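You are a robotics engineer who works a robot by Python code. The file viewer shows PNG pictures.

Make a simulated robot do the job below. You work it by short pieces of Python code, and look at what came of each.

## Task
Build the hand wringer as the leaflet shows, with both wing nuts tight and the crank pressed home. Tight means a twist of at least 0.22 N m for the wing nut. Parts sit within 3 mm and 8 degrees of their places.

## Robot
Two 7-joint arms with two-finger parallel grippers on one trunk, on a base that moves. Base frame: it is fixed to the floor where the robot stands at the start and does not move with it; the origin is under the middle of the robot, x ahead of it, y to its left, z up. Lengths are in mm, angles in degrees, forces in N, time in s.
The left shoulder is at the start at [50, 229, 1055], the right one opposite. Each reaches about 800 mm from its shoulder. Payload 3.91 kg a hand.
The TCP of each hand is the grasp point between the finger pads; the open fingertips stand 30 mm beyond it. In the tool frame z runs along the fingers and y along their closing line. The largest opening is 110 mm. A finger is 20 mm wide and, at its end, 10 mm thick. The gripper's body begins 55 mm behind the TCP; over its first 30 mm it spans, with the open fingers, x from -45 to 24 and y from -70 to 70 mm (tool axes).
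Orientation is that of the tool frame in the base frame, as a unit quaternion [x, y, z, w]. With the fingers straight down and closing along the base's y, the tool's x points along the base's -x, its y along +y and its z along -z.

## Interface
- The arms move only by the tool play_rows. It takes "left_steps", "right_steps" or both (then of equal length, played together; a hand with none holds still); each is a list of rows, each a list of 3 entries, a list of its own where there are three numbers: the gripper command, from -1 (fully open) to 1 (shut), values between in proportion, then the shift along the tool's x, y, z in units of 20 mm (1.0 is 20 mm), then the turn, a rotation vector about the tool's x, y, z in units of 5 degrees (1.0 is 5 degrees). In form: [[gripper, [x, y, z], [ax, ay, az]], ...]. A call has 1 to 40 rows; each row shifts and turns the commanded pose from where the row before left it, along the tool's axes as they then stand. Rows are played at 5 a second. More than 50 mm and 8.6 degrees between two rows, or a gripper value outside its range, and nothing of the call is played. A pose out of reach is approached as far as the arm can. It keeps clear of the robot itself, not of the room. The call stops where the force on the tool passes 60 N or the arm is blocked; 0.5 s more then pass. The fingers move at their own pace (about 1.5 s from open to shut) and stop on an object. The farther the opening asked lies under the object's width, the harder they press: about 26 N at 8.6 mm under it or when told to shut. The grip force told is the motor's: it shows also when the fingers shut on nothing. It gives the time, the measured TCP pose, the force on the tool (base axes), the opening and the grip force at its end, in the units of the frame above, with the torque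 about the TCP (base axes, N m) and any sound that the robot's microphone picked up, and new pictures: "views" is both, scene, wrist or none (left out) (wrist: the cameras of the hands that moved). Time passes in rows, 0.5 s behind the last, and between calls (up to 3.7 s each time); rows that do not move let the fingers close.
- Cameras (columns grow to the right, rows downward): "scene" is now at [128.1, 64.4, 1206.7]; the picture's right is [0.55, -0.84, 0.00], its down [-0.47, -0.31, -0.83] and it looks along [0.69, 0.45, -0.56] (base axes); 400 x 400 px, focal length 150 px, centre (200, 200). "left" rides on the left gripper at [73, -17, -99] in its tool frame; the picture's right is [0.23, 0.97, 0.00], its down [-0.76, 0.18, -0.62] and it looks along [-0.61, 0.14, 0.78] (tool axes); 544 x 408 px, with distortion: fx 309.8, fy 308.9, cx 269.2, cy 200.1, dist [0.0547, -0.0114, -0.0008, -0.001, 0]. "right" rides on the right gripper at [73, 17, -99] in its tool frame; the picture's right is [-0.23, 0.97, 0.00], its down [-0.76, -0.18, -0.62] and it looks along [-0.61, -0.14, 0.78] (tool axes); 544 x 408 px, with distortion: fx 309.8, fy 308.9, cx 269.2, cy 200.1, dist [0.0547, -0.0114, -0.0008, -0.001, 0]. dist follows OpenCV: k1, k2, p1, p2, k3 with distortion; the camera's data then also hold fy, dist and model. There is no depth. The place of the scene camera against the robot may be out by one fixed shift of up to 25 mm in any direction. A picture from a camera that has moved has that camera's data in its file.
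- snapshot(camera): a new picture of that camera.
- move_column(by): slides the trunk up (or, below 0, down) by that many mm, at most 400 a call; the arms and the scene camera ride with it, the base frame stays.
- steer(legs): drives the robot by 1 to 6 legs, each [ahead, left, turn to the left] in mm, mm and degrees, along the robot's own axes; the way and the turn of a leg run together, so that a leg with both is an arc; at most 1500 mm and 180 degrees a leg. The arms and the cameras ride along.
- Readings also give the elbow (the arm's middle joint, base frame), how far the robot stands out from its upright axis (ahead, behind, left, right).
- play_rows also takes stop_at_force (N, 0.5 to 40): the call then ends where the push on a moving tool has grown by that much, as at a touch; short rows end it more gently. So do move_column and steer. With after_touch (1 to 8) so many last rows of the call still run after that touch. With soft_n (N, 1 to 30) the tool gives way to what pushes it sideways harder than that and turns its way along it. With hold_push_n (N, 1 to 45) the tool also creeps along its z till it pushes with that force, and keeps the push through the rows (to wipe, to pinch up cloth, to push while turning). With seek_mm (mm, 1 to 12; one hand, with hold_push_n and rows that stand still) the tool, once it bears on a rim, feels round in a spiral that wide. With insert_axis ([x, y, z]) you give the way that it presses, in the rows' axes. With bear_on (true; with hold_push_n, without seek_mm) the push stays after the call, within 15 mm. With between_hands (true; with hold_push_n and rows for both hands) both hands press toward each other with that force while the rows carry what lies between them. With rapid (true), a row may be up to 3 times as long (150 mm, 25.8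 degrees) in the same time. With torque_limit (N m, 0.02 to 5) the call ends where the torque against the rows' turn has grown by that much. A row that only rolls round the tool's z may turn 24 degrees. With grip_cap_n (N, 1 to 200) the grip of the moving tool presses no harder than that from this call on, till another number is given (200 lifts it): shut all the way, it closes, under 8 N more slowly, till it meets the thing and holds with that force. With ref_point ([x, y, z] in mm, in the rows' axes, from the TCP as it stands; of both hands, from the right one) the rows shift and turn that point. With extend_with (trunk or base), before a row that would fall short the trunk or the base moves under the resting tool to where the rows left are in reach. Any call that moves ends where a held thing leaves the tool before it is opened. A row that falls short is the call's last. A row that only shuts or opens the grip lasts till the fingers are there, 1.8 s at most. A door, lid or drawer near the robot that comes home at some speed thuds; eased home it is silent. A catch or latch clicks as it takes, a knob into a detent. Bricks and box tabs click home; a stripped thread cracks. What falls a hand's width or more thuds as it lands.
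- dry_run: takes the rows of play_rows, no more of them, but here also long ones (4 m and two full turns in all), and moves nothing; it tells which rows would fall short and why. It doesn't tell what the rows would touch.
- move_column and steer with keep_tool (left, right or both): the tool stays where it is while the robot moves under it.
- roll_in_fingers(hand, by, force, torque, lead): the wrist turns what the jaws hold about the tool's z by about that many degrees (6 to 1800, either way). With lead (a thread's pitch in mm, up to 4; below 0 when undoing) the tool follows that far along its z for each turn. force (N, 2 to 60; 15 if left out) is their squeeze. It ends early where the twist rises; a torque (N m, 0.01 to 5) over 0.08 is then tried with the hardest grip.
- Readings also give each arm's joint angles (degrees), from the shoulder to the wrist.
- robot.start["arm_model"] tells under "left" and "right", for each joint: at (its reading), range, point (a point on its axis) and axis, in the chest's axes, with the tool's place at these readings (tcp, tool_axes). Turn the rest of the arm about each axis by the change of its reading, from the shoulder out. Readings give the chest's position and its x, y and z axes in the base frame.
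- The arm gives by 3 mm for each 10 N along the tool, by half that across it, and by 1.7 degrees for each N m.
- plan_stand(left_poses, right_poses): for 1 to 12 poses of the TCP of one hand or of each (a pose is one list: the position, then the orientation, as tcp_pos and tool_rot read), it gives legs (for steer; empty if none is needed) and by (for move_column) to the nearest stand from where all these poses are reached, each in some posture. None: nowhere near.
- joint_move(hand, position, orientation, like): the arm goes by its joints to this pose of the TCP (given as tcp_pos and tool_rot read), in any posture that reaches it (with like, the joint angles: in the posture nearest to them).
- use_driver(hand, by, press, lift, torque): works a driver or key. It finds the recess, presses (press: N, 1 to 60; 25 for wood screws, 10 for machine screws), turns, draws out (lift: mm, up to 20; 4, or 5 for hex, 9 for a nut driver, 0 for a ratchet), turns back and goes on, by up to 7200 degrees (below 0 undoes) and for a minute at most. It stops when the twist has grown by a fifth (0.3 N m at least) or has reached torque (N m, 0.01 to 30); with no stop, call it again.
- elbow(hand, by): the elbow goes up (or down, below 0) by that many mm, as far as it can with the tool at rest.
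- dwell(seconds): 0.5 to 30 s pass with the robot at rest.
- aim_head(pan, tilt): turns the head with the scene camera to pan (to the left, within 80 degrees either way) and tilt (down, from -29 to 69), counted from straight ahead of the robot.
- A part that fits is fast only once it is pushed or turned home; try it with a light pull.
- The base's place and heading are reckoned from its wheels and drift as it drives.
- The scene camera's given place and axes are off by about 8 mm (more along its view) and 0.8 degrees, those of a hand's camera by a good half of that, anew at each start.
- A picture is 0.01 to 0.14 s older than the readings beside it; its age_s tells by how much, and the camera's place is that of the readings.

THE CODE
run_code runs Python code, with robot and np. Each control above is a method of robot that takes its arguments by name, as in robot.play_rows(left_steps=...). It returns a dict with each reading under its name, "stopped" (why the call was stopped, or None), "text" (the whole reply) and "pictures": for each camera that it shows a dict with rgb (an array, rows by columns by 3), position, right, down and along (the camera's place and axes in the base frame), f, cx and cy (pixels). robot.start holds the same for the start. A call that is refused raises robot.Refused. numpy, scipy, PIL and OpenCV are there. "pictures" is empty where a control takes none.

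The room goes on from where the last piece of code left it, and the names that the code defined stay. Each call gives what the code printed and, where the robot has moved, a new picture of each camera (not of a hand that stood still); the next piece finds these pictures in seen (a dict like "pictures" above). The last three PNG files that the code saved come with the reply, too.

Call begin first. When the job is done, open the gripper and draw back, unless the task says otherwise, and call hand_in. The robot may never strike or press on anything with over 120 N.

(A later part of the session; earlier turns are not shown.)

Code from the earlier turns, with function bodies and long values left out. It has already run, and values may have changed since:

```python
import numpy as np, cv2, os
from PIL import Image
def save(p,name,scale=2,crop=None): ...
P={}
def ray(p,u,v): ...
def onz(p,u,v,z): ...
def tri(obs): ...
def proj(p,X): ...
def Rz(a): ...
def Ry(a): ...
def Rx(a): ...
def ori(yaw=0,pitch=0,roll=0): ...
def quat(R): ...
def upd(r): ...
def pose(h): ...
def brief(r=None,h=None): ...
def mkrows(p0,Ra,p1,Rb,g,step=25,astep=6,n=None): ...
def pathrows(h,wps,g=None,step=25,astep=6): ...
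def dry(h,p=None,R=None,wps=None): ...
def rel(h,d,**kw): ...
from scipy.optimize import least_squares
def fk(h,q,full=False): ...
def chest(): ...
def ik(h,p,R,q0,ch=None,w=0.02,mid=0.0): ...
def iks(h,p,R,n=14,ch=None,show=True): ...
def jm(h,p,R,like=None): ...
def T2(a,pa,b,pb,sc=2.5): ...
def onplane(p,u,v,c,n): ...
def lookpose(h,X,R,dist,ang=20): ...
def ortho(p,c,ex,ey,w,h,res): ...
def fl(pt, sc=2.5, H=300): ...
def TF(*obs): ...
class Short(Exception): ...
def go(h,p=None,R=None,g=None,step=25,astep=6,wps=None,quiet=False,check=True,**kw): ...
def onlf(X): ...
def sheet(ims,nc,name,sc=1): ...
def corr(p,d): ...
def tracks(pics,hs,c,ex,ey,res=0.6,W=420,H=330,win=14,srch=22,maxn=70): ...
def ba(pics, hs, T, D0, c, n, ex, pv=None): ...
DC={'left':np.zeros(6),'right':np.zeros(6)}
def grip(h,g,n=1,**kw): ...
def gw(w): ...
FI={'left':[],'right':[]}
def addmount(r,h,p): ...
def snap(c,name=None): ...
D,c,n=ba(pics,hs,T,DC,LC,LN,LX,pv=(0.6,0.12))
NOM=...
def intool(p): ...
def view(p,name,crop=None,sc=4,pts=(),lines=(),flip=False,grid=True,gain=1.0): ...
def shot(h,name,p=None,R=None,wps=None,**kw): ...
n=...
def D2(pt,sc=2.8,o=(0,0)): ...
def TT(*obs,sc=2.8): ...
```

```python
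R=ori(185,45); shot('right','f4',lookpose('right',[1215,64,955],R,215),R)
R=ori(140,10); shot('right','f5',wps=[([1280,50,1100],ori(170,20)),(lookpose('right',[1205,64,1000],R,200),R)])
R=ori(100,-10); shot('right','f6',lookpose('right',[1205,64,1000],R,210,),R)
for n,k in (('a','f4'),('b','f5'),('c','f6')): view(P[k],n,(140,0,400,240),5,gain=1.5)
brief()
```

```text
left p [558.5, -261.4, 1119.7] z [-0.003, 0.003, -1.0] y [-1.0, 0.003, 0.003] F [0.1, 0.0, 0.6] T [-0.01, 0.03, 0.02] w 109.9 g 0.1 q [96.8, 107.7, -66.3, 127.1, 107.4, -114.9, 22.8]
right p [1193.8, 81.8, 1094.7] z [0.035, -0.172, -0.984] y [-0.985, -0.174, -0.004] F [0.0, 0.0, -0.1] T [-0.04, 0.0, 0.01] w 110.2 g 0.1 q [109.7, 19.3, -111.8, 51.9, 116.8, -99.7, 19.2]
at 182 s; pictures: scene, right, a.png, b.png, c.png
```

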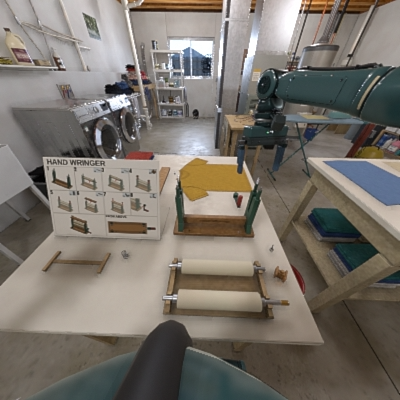

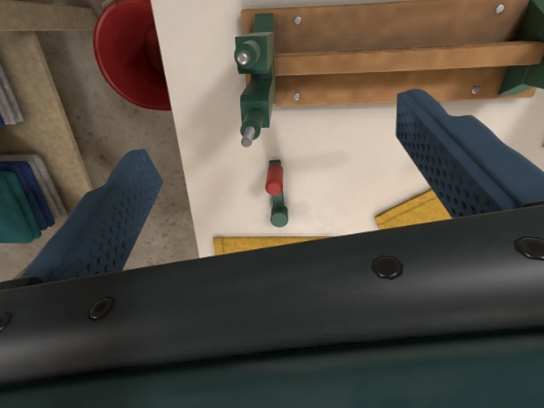

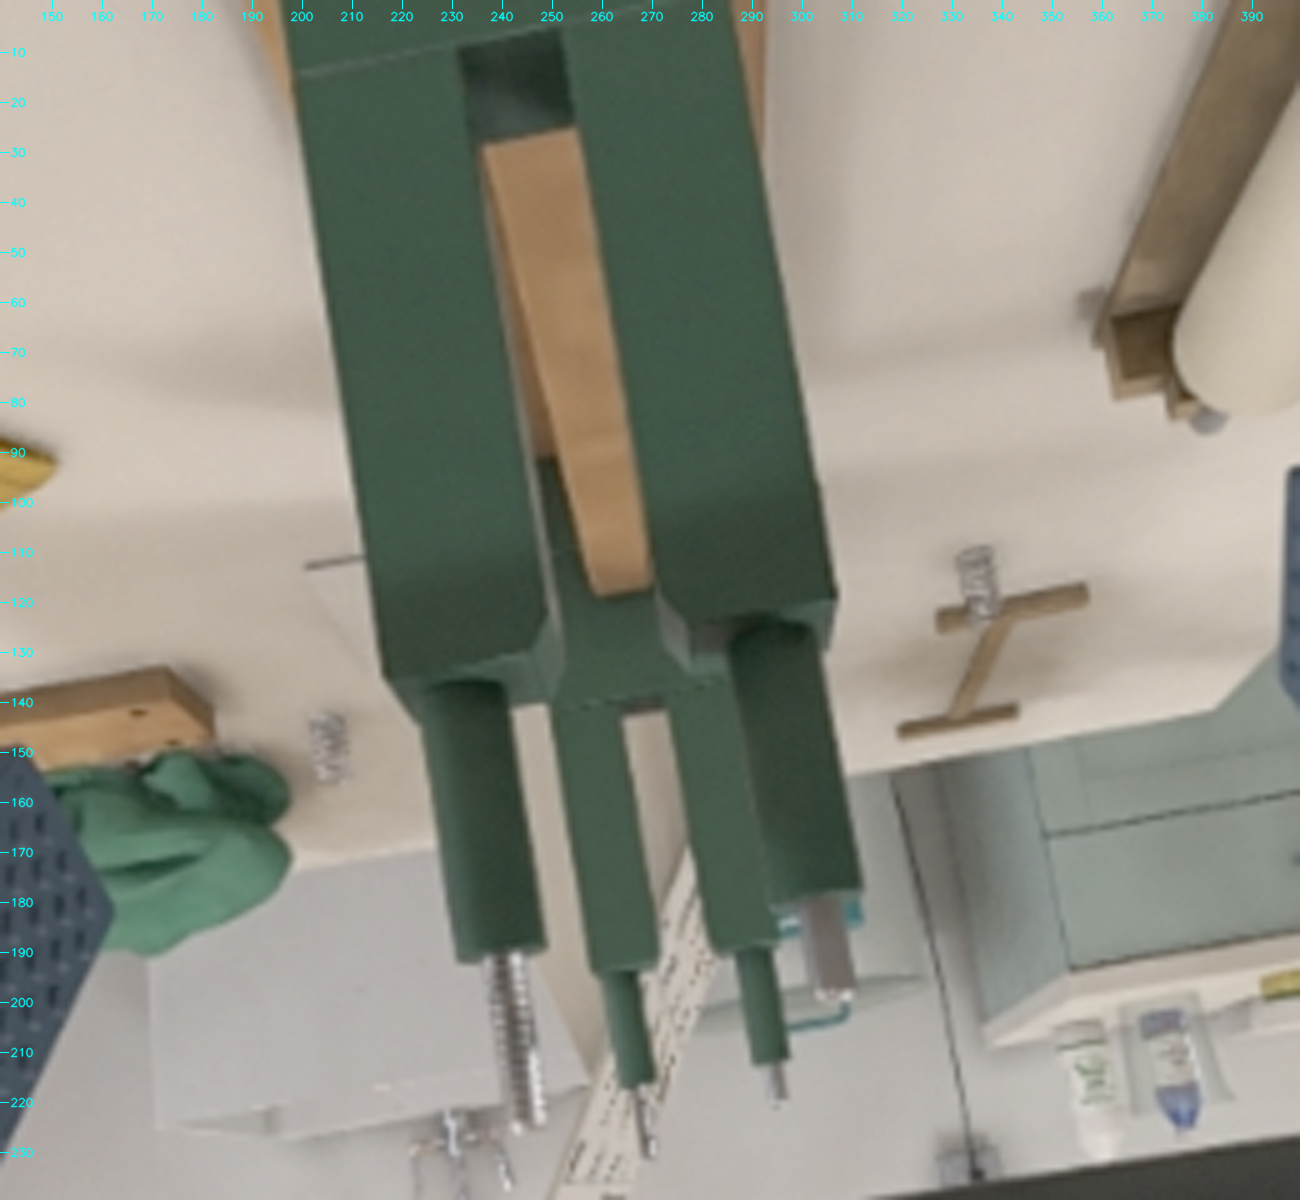

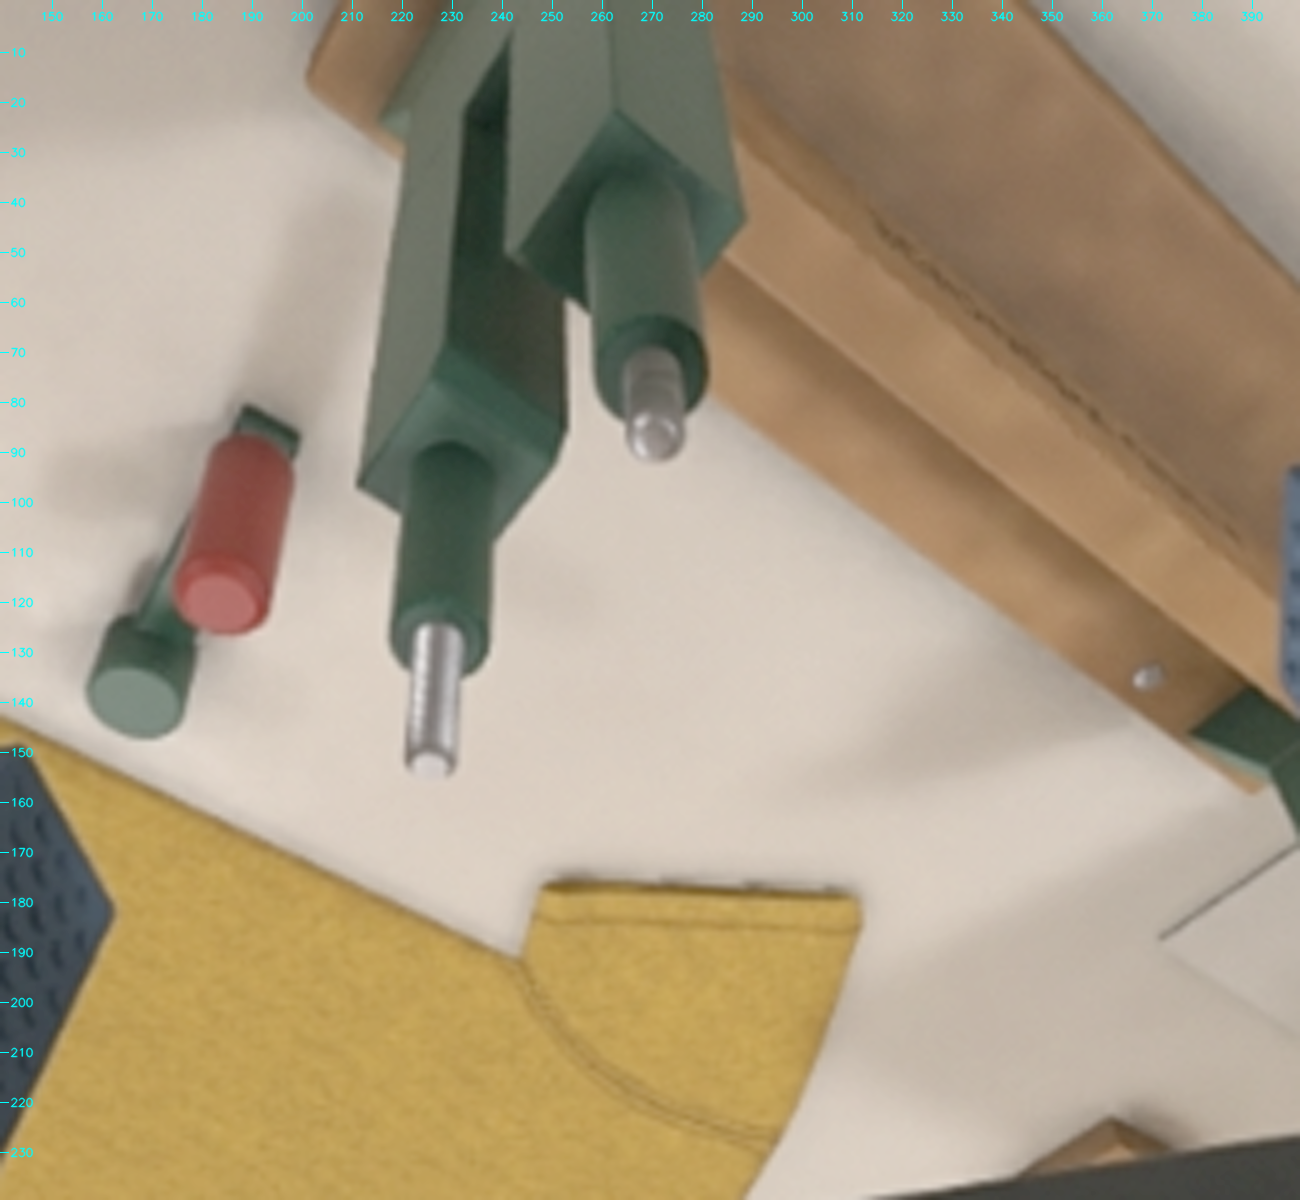

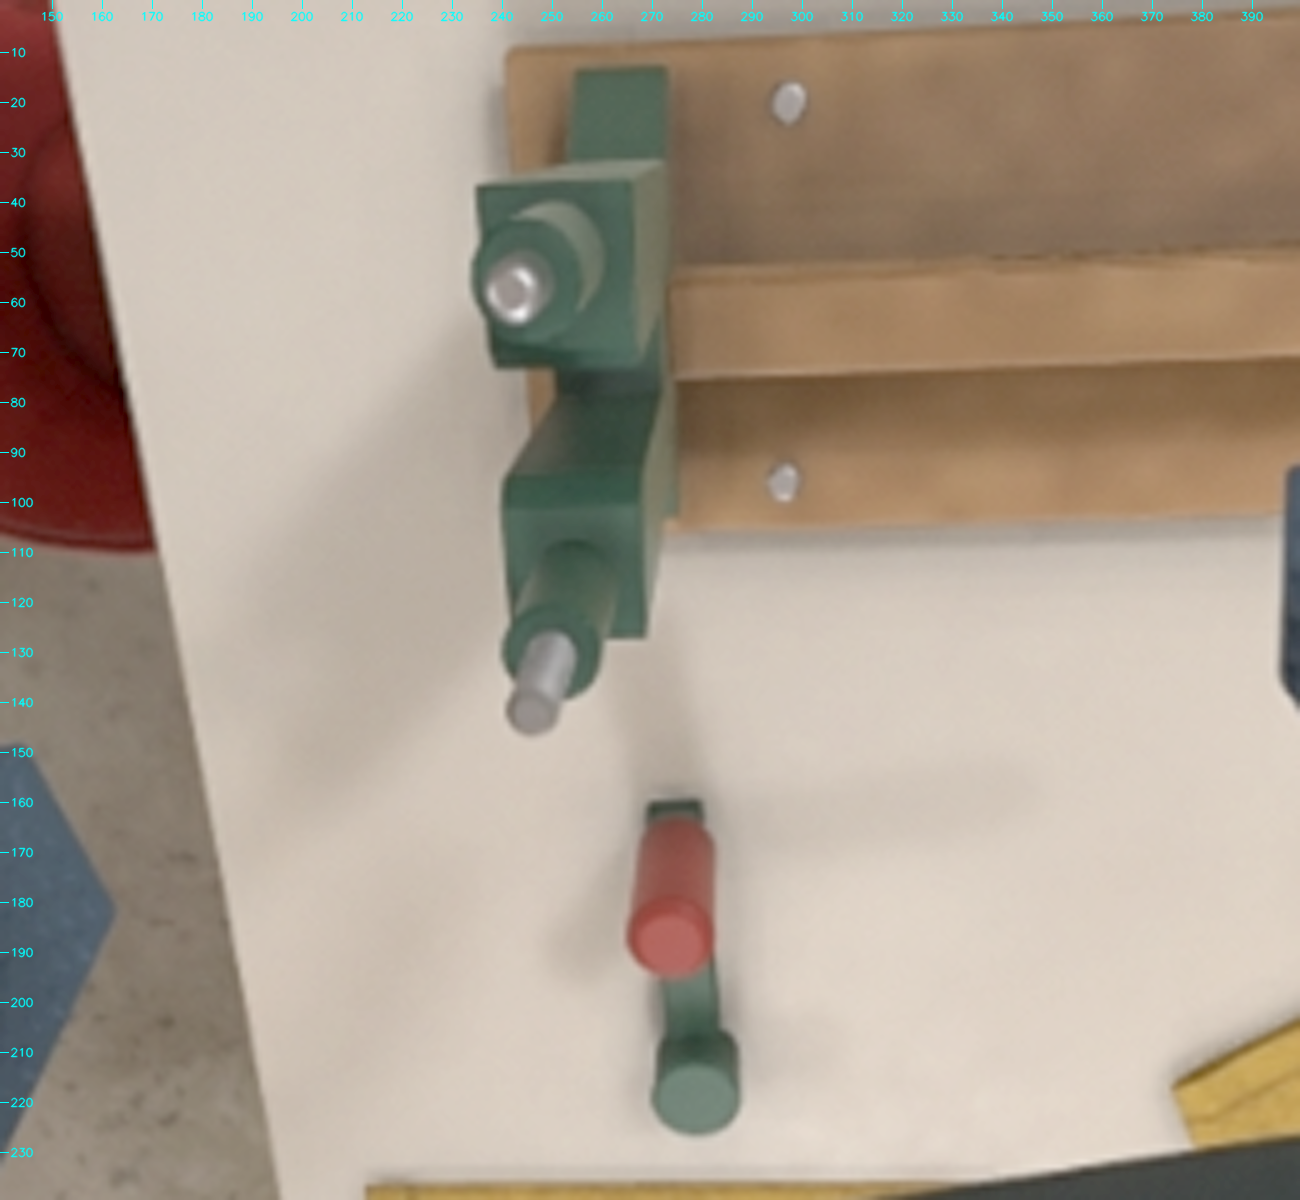

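```python
def fit(par,model,obs,fixed=(),sig=(0.5,0.08),px=0.5,show=True):
    # par: dict of start values; model(dict)->dict of named 3D points; obs: list of (picture name, point name, (u,v))
    keys=[k for k in par if k not in fixed]; vs=sorted({o[0] for o in obs})
    def res(x):
        d=dict(par);d.update(zip(keys,x[:len(keys)]));M=model(d)
        Q={v:corr(P[v],x[len(keys)+6*i:len(keys)+6*i+6]) for i,v in enumerate(vs)}
        return np.array([proj(Q[v],M[n])[0]-uv for v,n,uv in obs]),d
    def f(x): return np.r_[res(x)[0].ravel()/px,(x[len(keys):].reshape(-1,6)/([sig[0]]*3+[sig[1]]*3)).ravel()]
    s=least_squares(f,np.r_[[par[k] for k in keys],np.zeros(6*len(vs))],loss='soft_l1',f_scale=2)
    r,d=res(s.x);sd=np.sqrt(np.diag(np.linalg.pinv(s.jac.T@s.jac)))
    if show:
        print(', '.join('%s=%.2f(%.2f)'%(k,d[k],sd[i]) for i,k in enumerate(keys)))
        print('rms px %.2f'%np.sqrt((r**2).mean()),[(o[0],o[1],e.round(1).tolist()) for o,e in zip(obs,r) if np.linalg.norm(e)>1.3])
    return {k:float(v) for k,v in d.items()}
def fmodel(d):
    R=Rz(d['yaw']);o=np.array([d['x'],d['y'],d['dz']]);M={}
    for S_,sx in(('R',1),('L',-1)):
        for F_,sy in(('F',-1),('B',1)):
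            M[S_+F_+'tip']=[sx*d['sx'],sy*d['py'],d['zpin'] if F_=='F' else d['zstud']]
            M[S_+F_+'screw']=[sx*d['scx'],sy*d['scy'],d['zsc']]
            M[S_+F_+'base']=[sx*d['bx'],sy*d['by'],d['zbase']]
            for O_,so in(('o',1),('i',-1)):
                x=sx*(d['sx']+so*d['t'])
                M[S_+F_+O_+'top']=[x,sy*d['W'],d['zt']]
                M[S_+F_+O_+'bot']=[x,sy*d['s'],d['zb']]
                M[S_+F_+O_+'ch0']=[x,sy*d['s'],d['zt']-d['chz']]
                M[S_+F_+O_+'ch1']=[x,sy*(d['s']+d['chy']),d['zt']]
    return {k:R@np.array(v)+o for k,v in M.items()}
def OB(v,sc,o,**kw): return [(v,k,D2(pt,sc,o)) for k,pt in kw.items()]
fobs=OB('f4',5,(140,0),RBobot=(457,46),RFobot=(562,28),RFibot=(575,127),RBotop=(386,676),RFotop=(837,598),RBoch0=(549,613),RBoch1=(531,648),RFoch0=(657,592),RFoch1=(684,622),RFtip=(831,996),RBtip=(527,1126),LBtip=(650,1155),LFtip=(780,1101),LBobot=(622,715),LFobot=(667,711))
fobs+=OB('f5',5,(140,0),RFotop=(617,111),RFitop=(747,216),RBotop=(357,485),RFtip=(656,439),RBtip=(430,765),LBscrew=(1148,677),RBoch0=(447,345))
fobs+=OB('f6',5,(140,0),RFotop=(476,186),RFitop=(632,179),RBitop=(647,637),RFtip=(511,292),RBtip=(532,713),RFscrew=(789,103),RBscrew=(784,482),RFbase=(505,50),RBoch0=(504,478),RBich0=(643,474))
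fobs+=OB('f2',2.8,(0,0),RFtip=(228,254),RBtip=(260,421),LFtip=(1312,214),RFscrew=(548,129),LFscrew=(996,110),RBscrew=(573,301),LBscrew=(978,289),RFbase=(418,104),LFbase=(1148,71),LFotop=(1269,161),LFitop=(1195,163),RFotop=(277,198),RFitop=(343,197),RBitop=(390,380))
fobs+=OB('f1',2.8,(0,0),RFscrew=(463,81),LFscrew=(973,42),LBtip=(1163,598),RFotop=(306,454),RFbase=(293,58))
fobs+=OB('f3',2.8,(0,0),RBtip=(647,578),RFtip=(797,521),RBobot=(643,109),RFobot=(690,100),RFotop=(802,334),RBotop=(591,372))
FP=fit(dict(x=1071,y=65,dz=0,yaw=-.8,sx=133,py=20,zpin=1027,zstud=1037,scx=99,scy=38,zsc=820,bx=160,by=50,zbase=819,t=10,W=28,zt=980,s=6.5,zb=900,chz=4,chy=3),fmodel,fobs,fixed=('dz',))
R=ori(100,0)
shot('right','r1',wps=[([1200,-50,1100],R),([1090,-180,1030],R)])
shot('right','r2',[1270,-170,950],ori(100,0))
R=ori(180,35);shot('right','r3',wps=[([1310,-170,980],ori(140,15)),(lookpose('right',[1250,-190,840],R,240),R)])
for n,k in (('a','r1'),('b','r2'),('c','r3')): view(P[k],n,(0,0,544,290),2.8,gain=1.1)
```

```text
x=1073.72(0.46), y=65.68(0.34), yaw=-0.96(0.06), sx=133.47(0.27), py=20.34(0.11), zpin=1027.42(0.41), zstud=1037.10(0.40), scx=99.12(0.32), scy=37.82(0.22), zsc=820.10(0.95), bx=157.77(0.54), by=48.91(0.32), zbase=818.25(1.30), t=9.61(0.10), W=28.32(0.12), zt=979.75(0.44), s=6.87(0.12), zb=899.77(0.61), chz=4.36(0.27), chy=2.73(0.26)
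rms px 0.50 [('f2', 'LFbase', [-3.3, 0.2]), ('f3', 'RBotop', [-0.2, -1.4])]
at 192 s; pictures: scene, right, a.png, b.png, c.png
```

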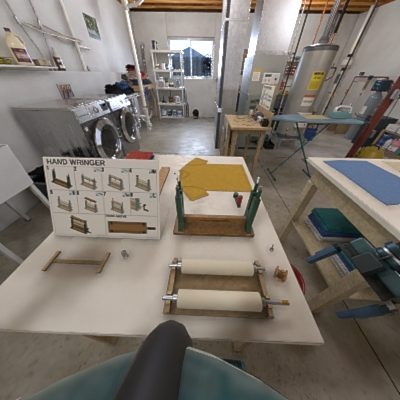

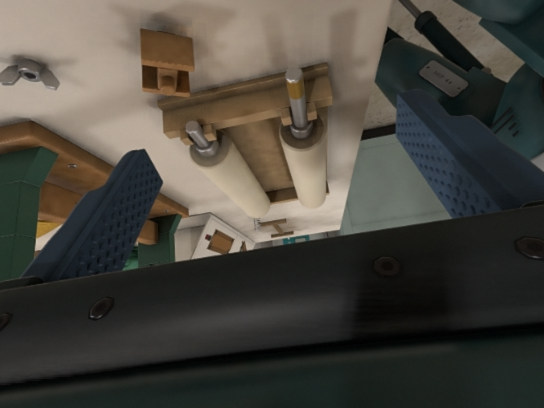

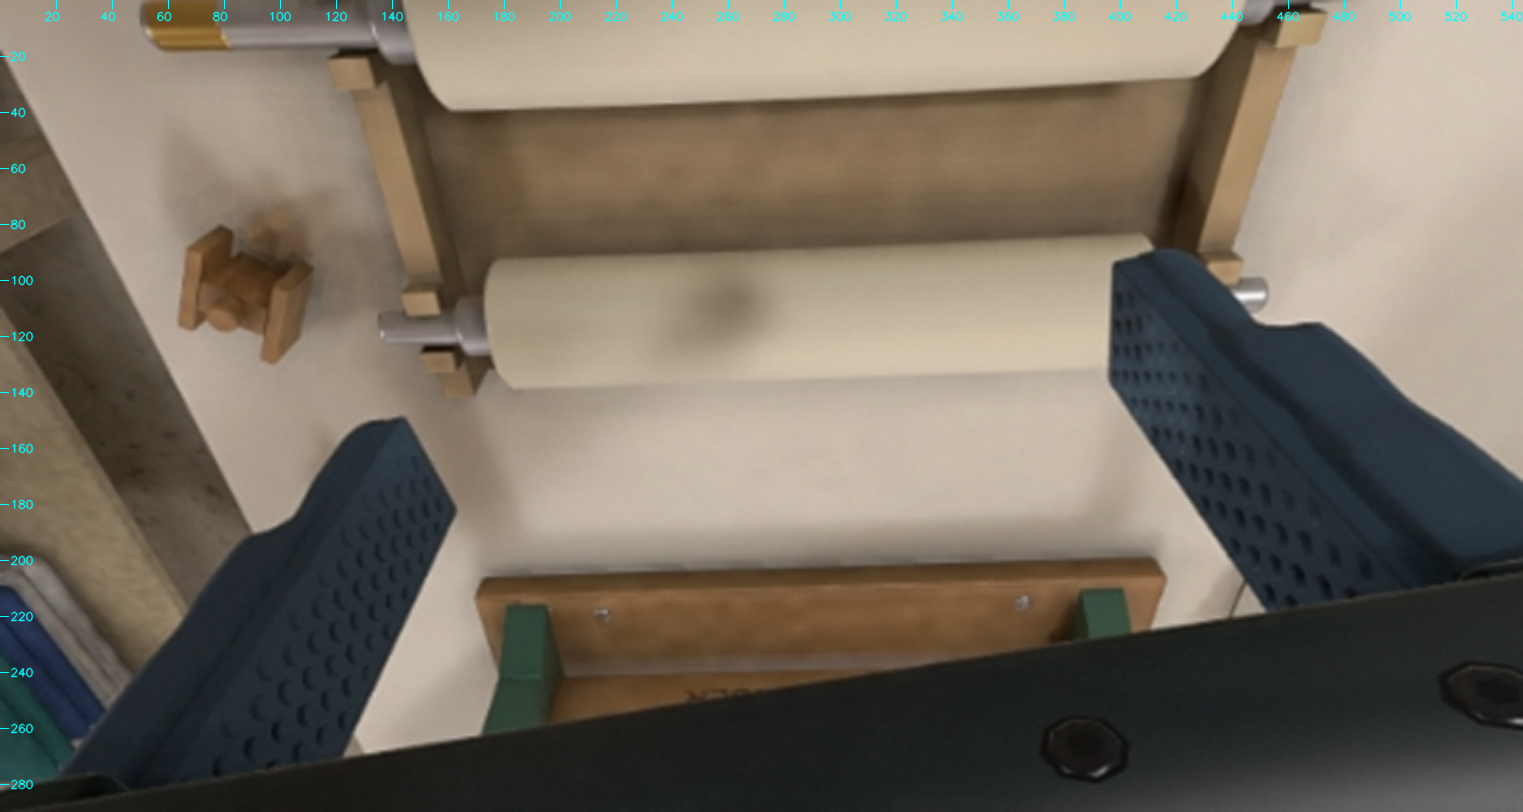

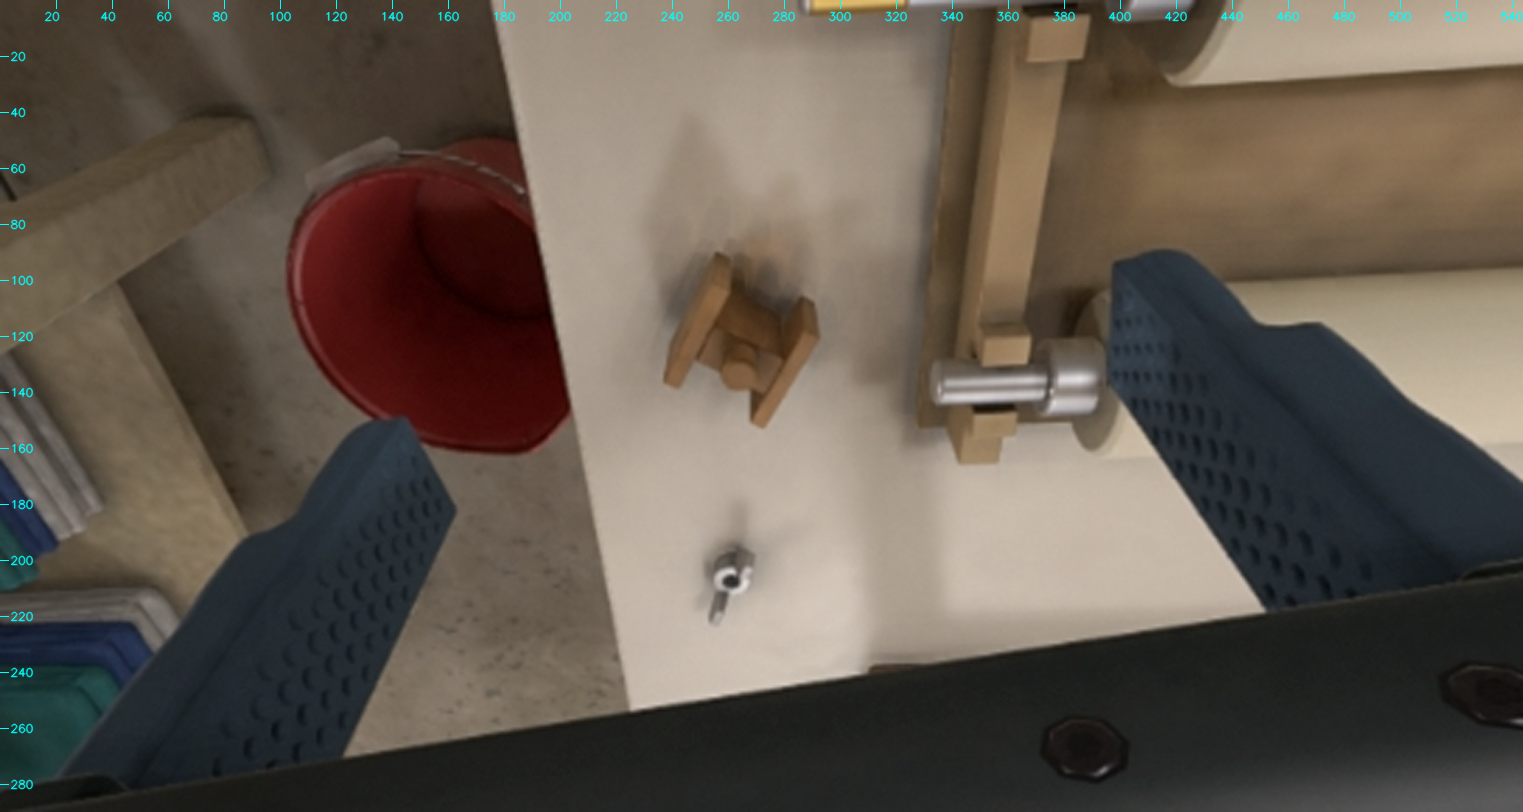

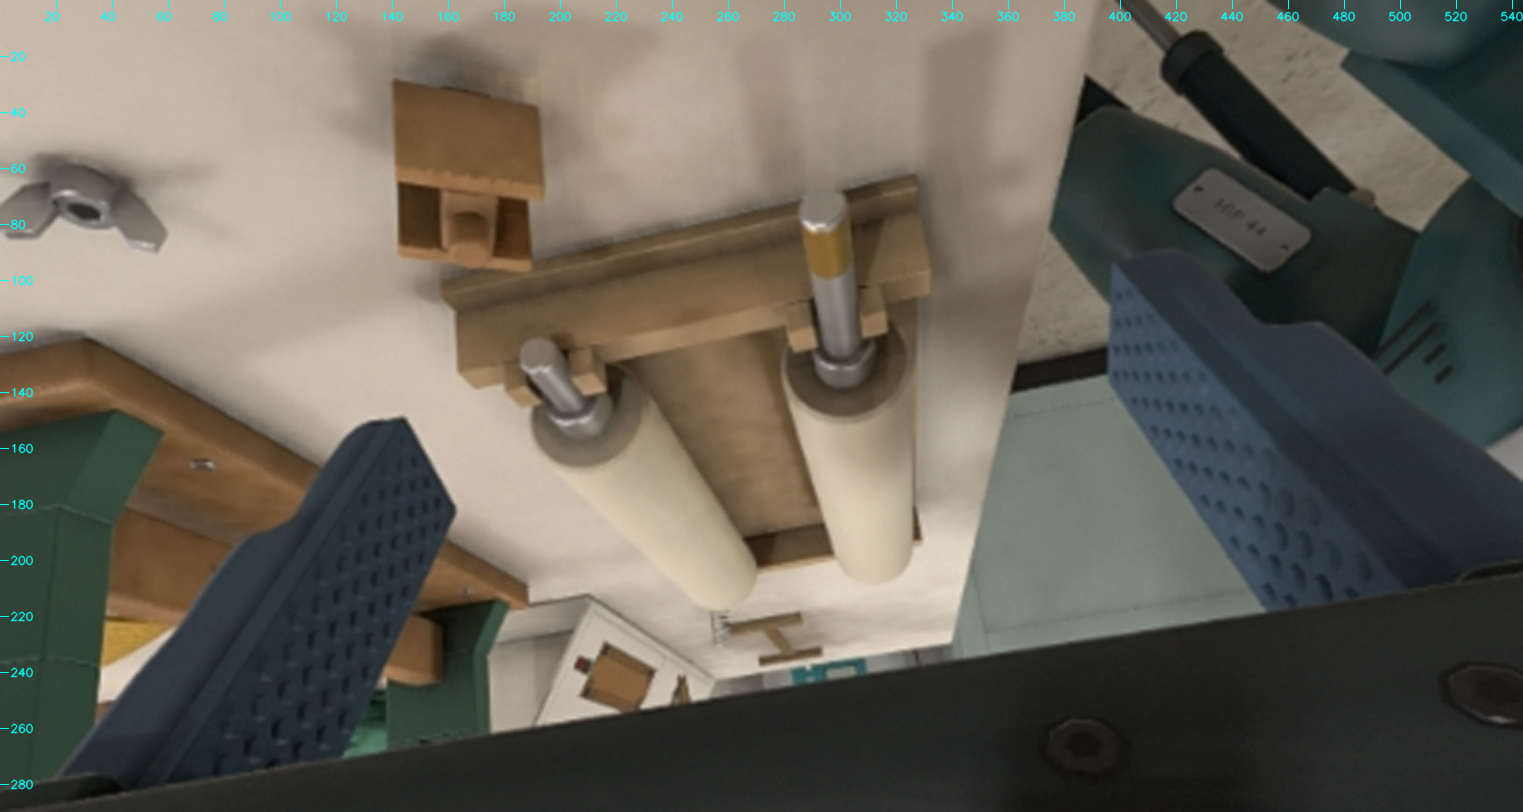

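```python
brief(h='right')
view(P['r3'],'a',(130,10,350,180),6,gain=1.2)
R=ori(100,-15)
shot('right','r4',wps=[([1330,-190,960],ori(150,10)),(lookpose('right',[1250,-205,850],R,175),R)])
R=ori(100,-5)
shot('right','r5',wps=[([1200,-200,1020],R),(lookpose('right',[1085,-175,850],R,330),R)])
view(P['r4'],'b',(150,20,430,220),5,gain=1.1);view(P['r5'],'c',(0,0,544,290),2.8,gain=1.1);brief(h='right')
```

```text
right p [1329.9, -201.1, 935.6] z [-0.569, 0.001, -0.823] y [-0.002, -1.0, 0.001] F [0.6, -0.3, 0.5] T [-0.01, -0.03, -0.03] w 110.2 g 0.0 q [110.1, 100.8, -125.1, 122.4, 112.8, -67.6, -76.2]
right p [1065.8, -197.0, 1061.7] z [0.017, -0.088, -0.996] y [-0.986, -0.169, -0.002] F [1.5, 0.1, 0.3] T [0.0, 0.02, -0.02] w 110.2 g 0.0 q [116.3, 27.9, -100.5, 124.6, 115.8, -80.0, 81.7]
at 200 s; pictures: scene, right, a.png, b.png, c.png
```

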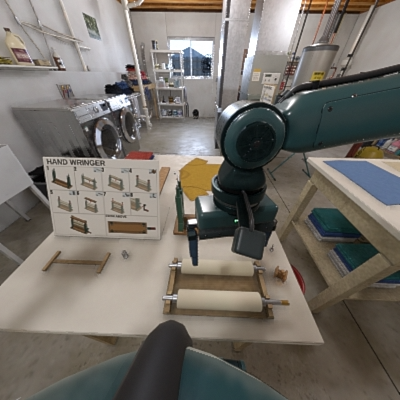

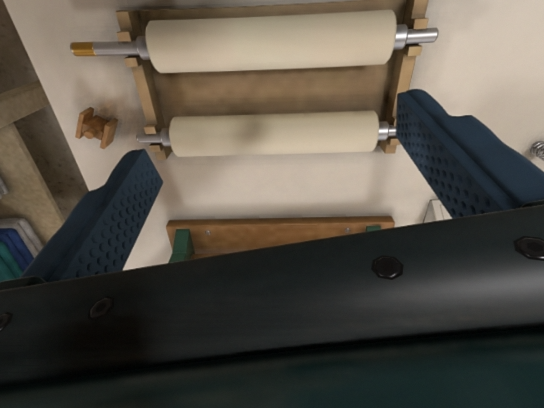

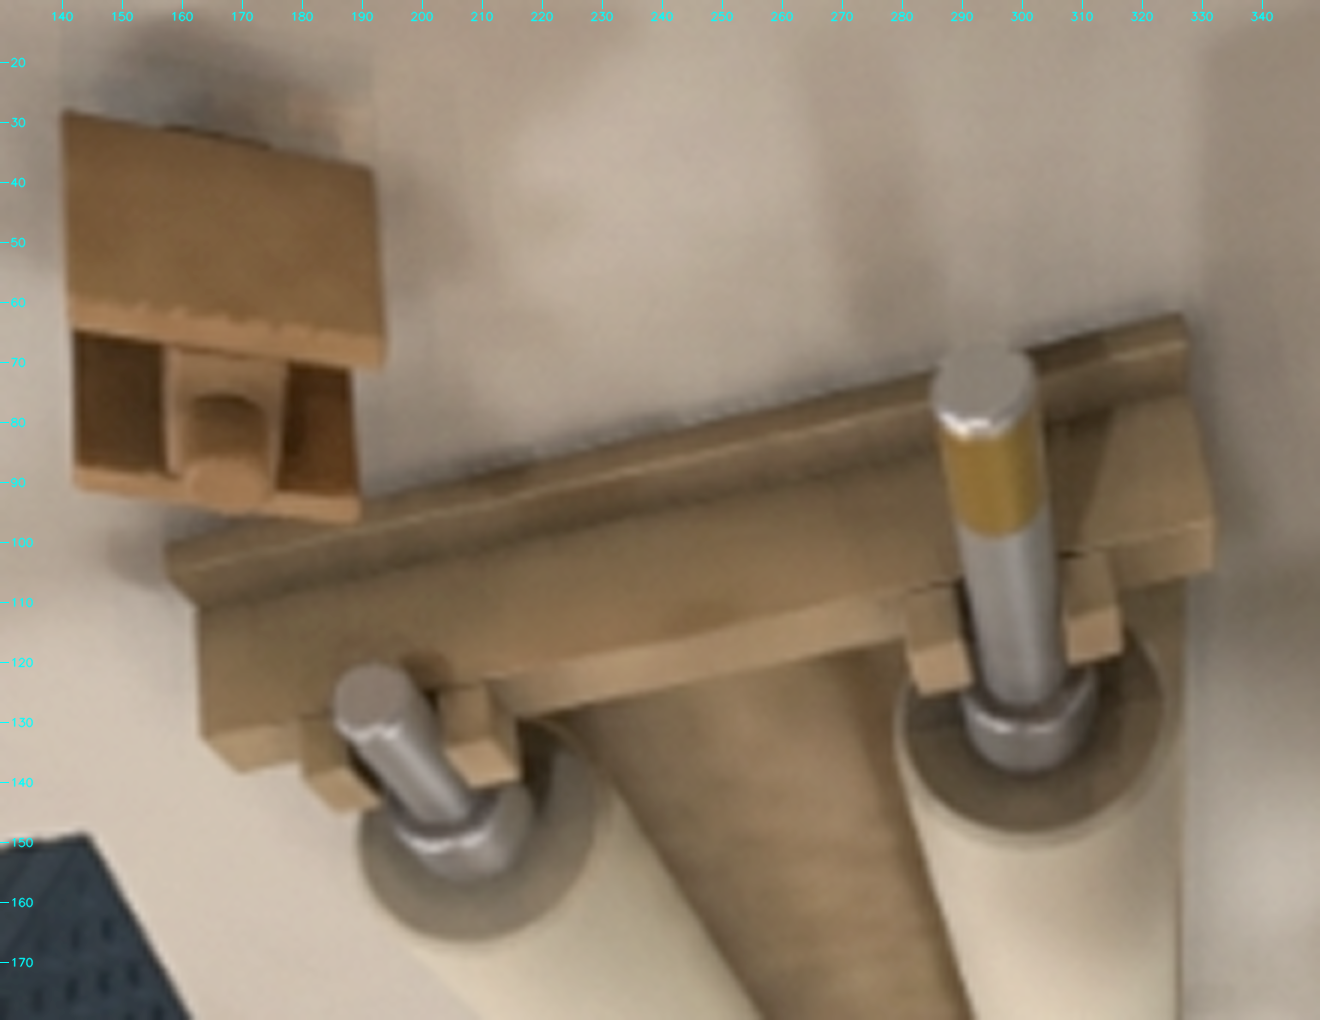

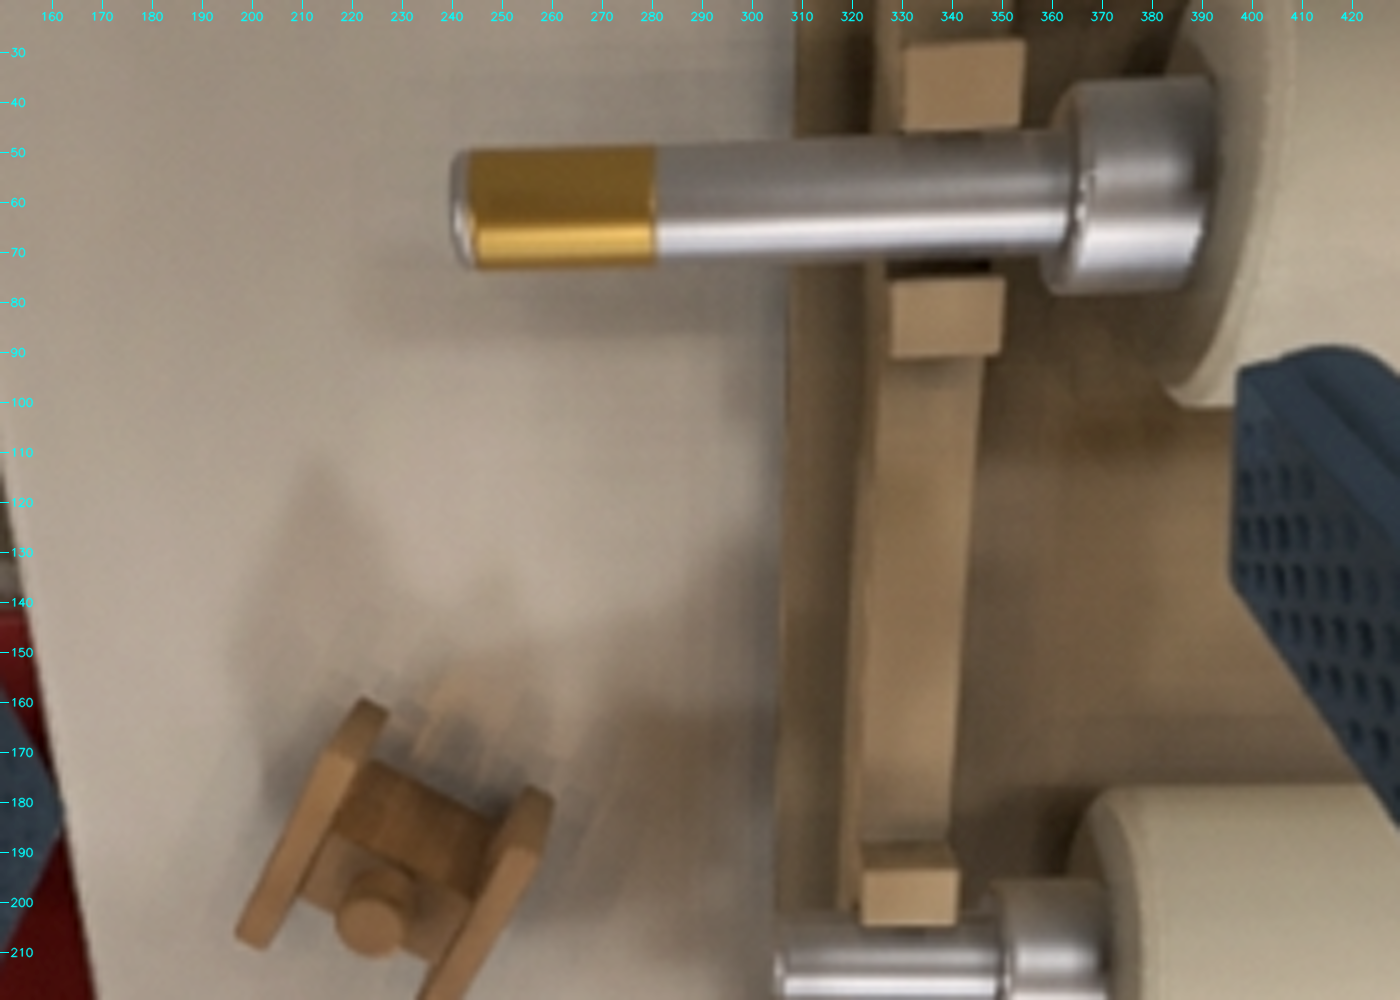

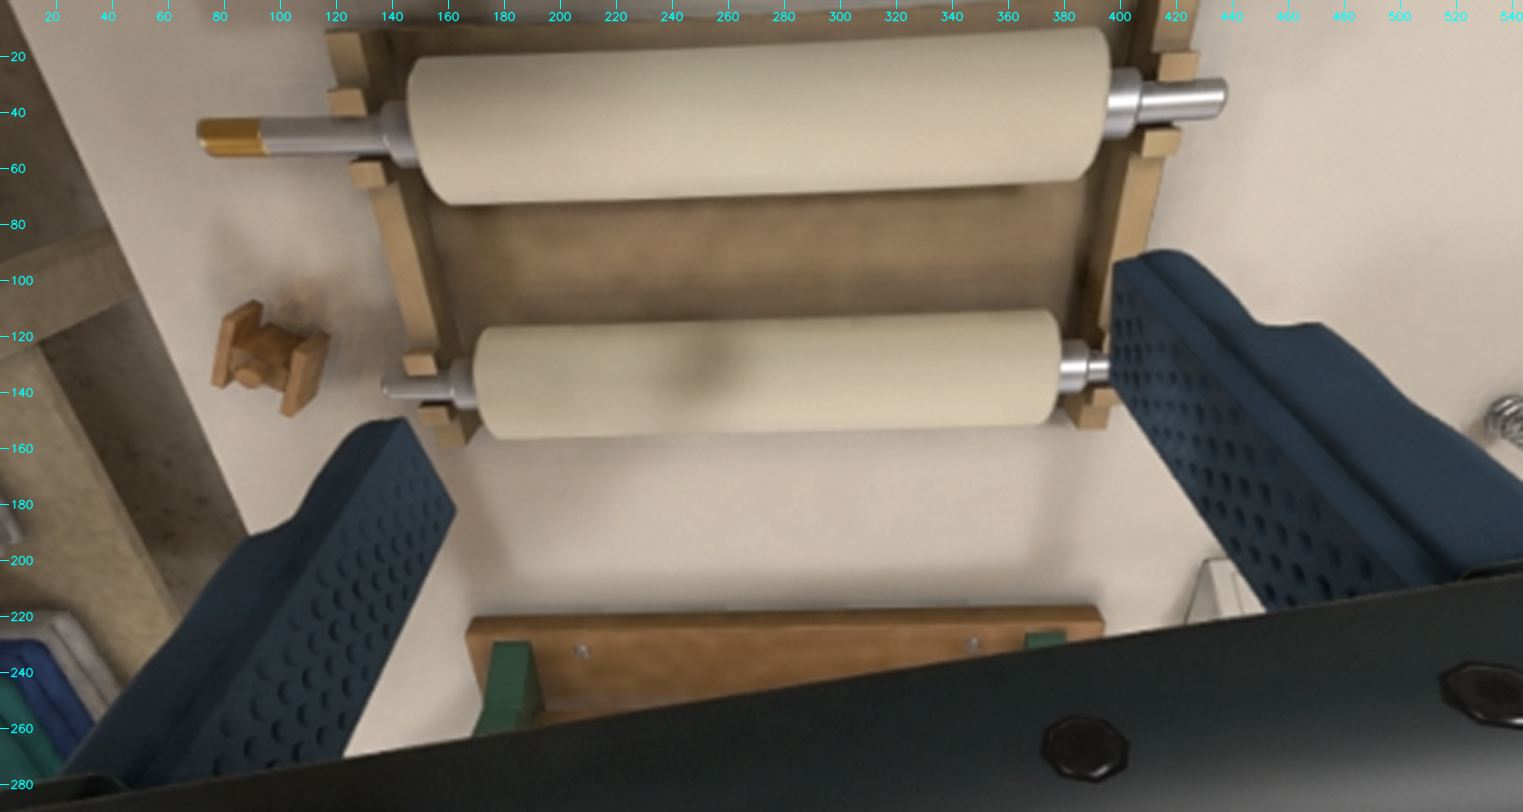

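```python
def circ(c,a,r,n=48):
    a=np.array(a,float);a/=np.linalg.norm(a);u=np.cross(a,[0.3,0.5,0.8]);u/=np.linalg.norm(u);v=np.cross(a,u);t=np.linspace(0,2*np.pi,n+1)[:,None]
    return np.array(c,float)+r*(np.cos(t)*u+np.sin(t)*v)
def sil(c,a,r,s0,s1,cam,n=12):
    a=np.array(a,float);a/=np.linalg.norm(a);c=np.array(c,float);w=cam-c;w=w-a*(w@a);D=np.linalg.norm(w);w/=D;v=np.cross(a,w)
    s=np.linspace(s0,s1,n)[:,None];k=r/D
    return [c+s*a+r*(k*w+sg*np.sqrt(1-k*k)*v) for sg in(-1,1)]
def seg(a,b,n=6): return np.linspace(np.array(a,float),np.array(b,float),n)
def sdist(uv,curves):
    best=None
    for L in curves:
        A=L[:-1];d=L[1:]-A;l2=(d*d).sum(1)+1e-9;t=np.clip(((uv-A)*d).sum(1)/l2,0,1);e=uv-(A+t[:,None]*d);k=(e*e).sum(1).argmin()
        v=np.linalg.norm(e[k])*np.sign(d[k,0]*e[k,1]-d[k,1]*e[k,0]+1e-12)
        if best is None or abs(v)<abs(best): best=v
    return best
def fitc(par,model,obs,fixed=(),sig=(0.5,0.08),px=0.5,show=True,prior={}):
    # model(d,cam)->dict name -> point (3,) or list of polylines
    keys=[k for k in par if k not in fixed]; vs=sorted({o[0] for o in obs})
    def res(x):
        d=dict(par);d.update(zip(keys,x[:len(keys)]));out=[]
        for i,v in enumerate(vs):
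            q=corr(P[v],x[len(keys)+6*i:len(keys)+6*i+6]);M=model(d,q['position']);C={}
            for o in obs:
                if o[0]!=v: continue
                m=M[o[1]]
                if isinstance(m,list):
                    if o[1] not in C: C[o[1]]=[proj(q,L) for L in m]
                    out.append((o,[sdist(np.array(o[2]),C[o[1]])]))
                else: out.append((o,proj(q,m)[0]-o[2]))
        return out,d
    def f(x):
        out,d=res(x)
        return np.r_[np.concatenate([e for o,e in out])/px,(x[len(keys):].reshape(-1,6)/([sig[0]]*3+[sig[1]]*3)).ravel(),[(d[k]-m)/s_ for k,(m,s_) in prior.items()]]
    s=least_squares(f,np.r_[[par[k] for k in keys],np.zeros(6*len(vs))],loss='soft_l1',f_scale=2,max_nfev=40)
    out,d=res(s.x);sd=np.sqrt(np.diag(np.linalg.pinv(s.jac.T@s.jac)))
    if show:
        print(', '.join('%s=%.2f(%.2f)'%(k,d[k],sd[i]) for i,k in enumerate(keys)))
        print('rms px %.2f'%np.sqrt((np.concatenate([e for o,e in out])**2).mean()),[(o[0],o[1],np.round(e,1).tolist()) for o,e in out if np.linalg.norm(e)>1.3])
    return {k:float(v) for k,v in d.items()}
def OC(v,sc,o,**kw):
    out=[]
    for k,pts in kw.items():
        for pt in (pts if isinstance(pts,list) else [pts]): out.append((v,k,np.array(D2(pt,sc,o))))
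    return out
def rolparts(c,a,d,cam,pre,Lr):
    c=np.array(c,float);M={}
    M[pre+'body']=sil(c,a,d['R'],-d['Lb'],d['Lb'],cam); M[pre+'shaft']=sil(c,a,d['rs'],-d['Ls'],Lr,cam); M[pre+'col']=sil(c,a,d['rc'],-d['Lc'],d['Lc'],cam)
    M[pre+'bend']=[circ(c+s*d['Lb']*a,a,d['R']-0.5) for s in(-1,1)];M[pre+'cend']=[circ(c+s*d['Lc']*a,a,d['rc']-0.3) for s in(-1,1)]
    M[pre+'tipR']=c+Lr*a;M[pre+'tipL']=c-d['Ls']*a
    M[pre+'tip']=[circ(c+Lr*a,a,d['rs']-0.8),circ(c-d['Ls']*a,a,d['rs']-0.8)]
    return M
def rmodel(d,cam):
    a=Rz(d['yaw'])[:,0];M=rolparts([d['x1'],d['y1'],d['z']],a,d,cam,'A',d['Ll']);M.update(rolparts([d['x2'],d['y2'],d['z']],a,d,cam,'B',d['Ls']))
    M['band']=[circ(np.array([d['x1'],d['y1'],d['z']])+d['Lband']*a,a,d['rs'])]
    return M
robs=OC('r5',2.8,(0,0),Abody=[(450,57),(1080,29),(470,205),(1060,181)],Bbody=[(500,326),(1030,310),(510,439),(1020,425)],Abend=[(408,100),(1110,72)],Bbend=[(473,365),(1061,355)],Ashaft=[(240,119),(240,156),(1190,81),(1190,117)],Atip=[(196,135),(1228,94)],Btip=[(382,386)],Acend=[(1142,93)],Bcend=[(1089,365)])
robs+=OC('r4',5,(150,20),Ashaft=[(500,149),(500,270),(800,140),(800,261),(1000,132)],Atip=[(448,205)],band=[(657,205)],Acol=[(1140,78),(1120,294)],Acend=[(1039,200)],Btip=[(774,965)],Bbody=[(1250,787)],Abody=[(1210,408)],Bcol=[(1050,879)])
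robs+=OC('r3',6,(130,10),AtipR=(984,388),BtipR=(371,699),Abend=[(1028,838),(897,730),(1163,700)],Bbend=[(465,940),(360,840)])
robs+=OC('r2',2.8,(0,0),Btip=[(929,381)],Bshaft=[(990,362),(990,405)],Bcol=[(1075,339),(1075,415)],Bbody=[(1400,272),(1140,459)],Abody=[(1300,80)],Ashaft=[(850,12)])
robs+=OC('r1',2.8,(0,0),Bbody=[(520,259),(1100,235),(540,388),(1080,369)],Btip=[(378,326),(1268,294)],Abody=[(500,110),(1150,77)],Bbend=[(485,300)])
RP=fitc(dict(x1=1075,y1=-228,x2=1075,y2=-135,z=845,yaw=-1,R=21,Lb=108,Lc=122,rc=10,rs=6,Ls=148,Ll=188,Lband=168),rmodel,robs)
for n,k,c,s in (('a','r5',(50,0,460,180),3.6),('b','r4',(150,20,430,220),5)):
    M=rmodel(RP,P[k]['position']);view(P[k],n,c,s,lines=[L for m in M.values() if isinstance(m,list) for L in m])
```

```text
x1=1070.61(0.61), y1=-214.54(0.32), x2=1073.14(0.58), y2=-126.70(0.48), z=838.56(0.87), yaw=-0.88(0.07), R=21.38(0.12), Lb=114.32(0.89), Lc=124.46(0.47), rc=9.83(0.14), rs=5.59(0.09), Ls=150.64(0.51), Ll=187.68(0.66), Lband=165.14(0.62)
rms px 1.10 [('r1', 'Bbend', [1.9]), ('r3', 'Abend', [-1.7]), ('r3', 'Bbend', [-2.6]), ('r5', 'Abend', [3.3]), ('r5', 'Abend', [-4.5]), ('r5', 'Bbend', [2.3]), ('r5', 'Bbend', [-2.5]), ('r5', 'Atip', [2.4])]
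at 200 s; pictures: a.png, b.png
```

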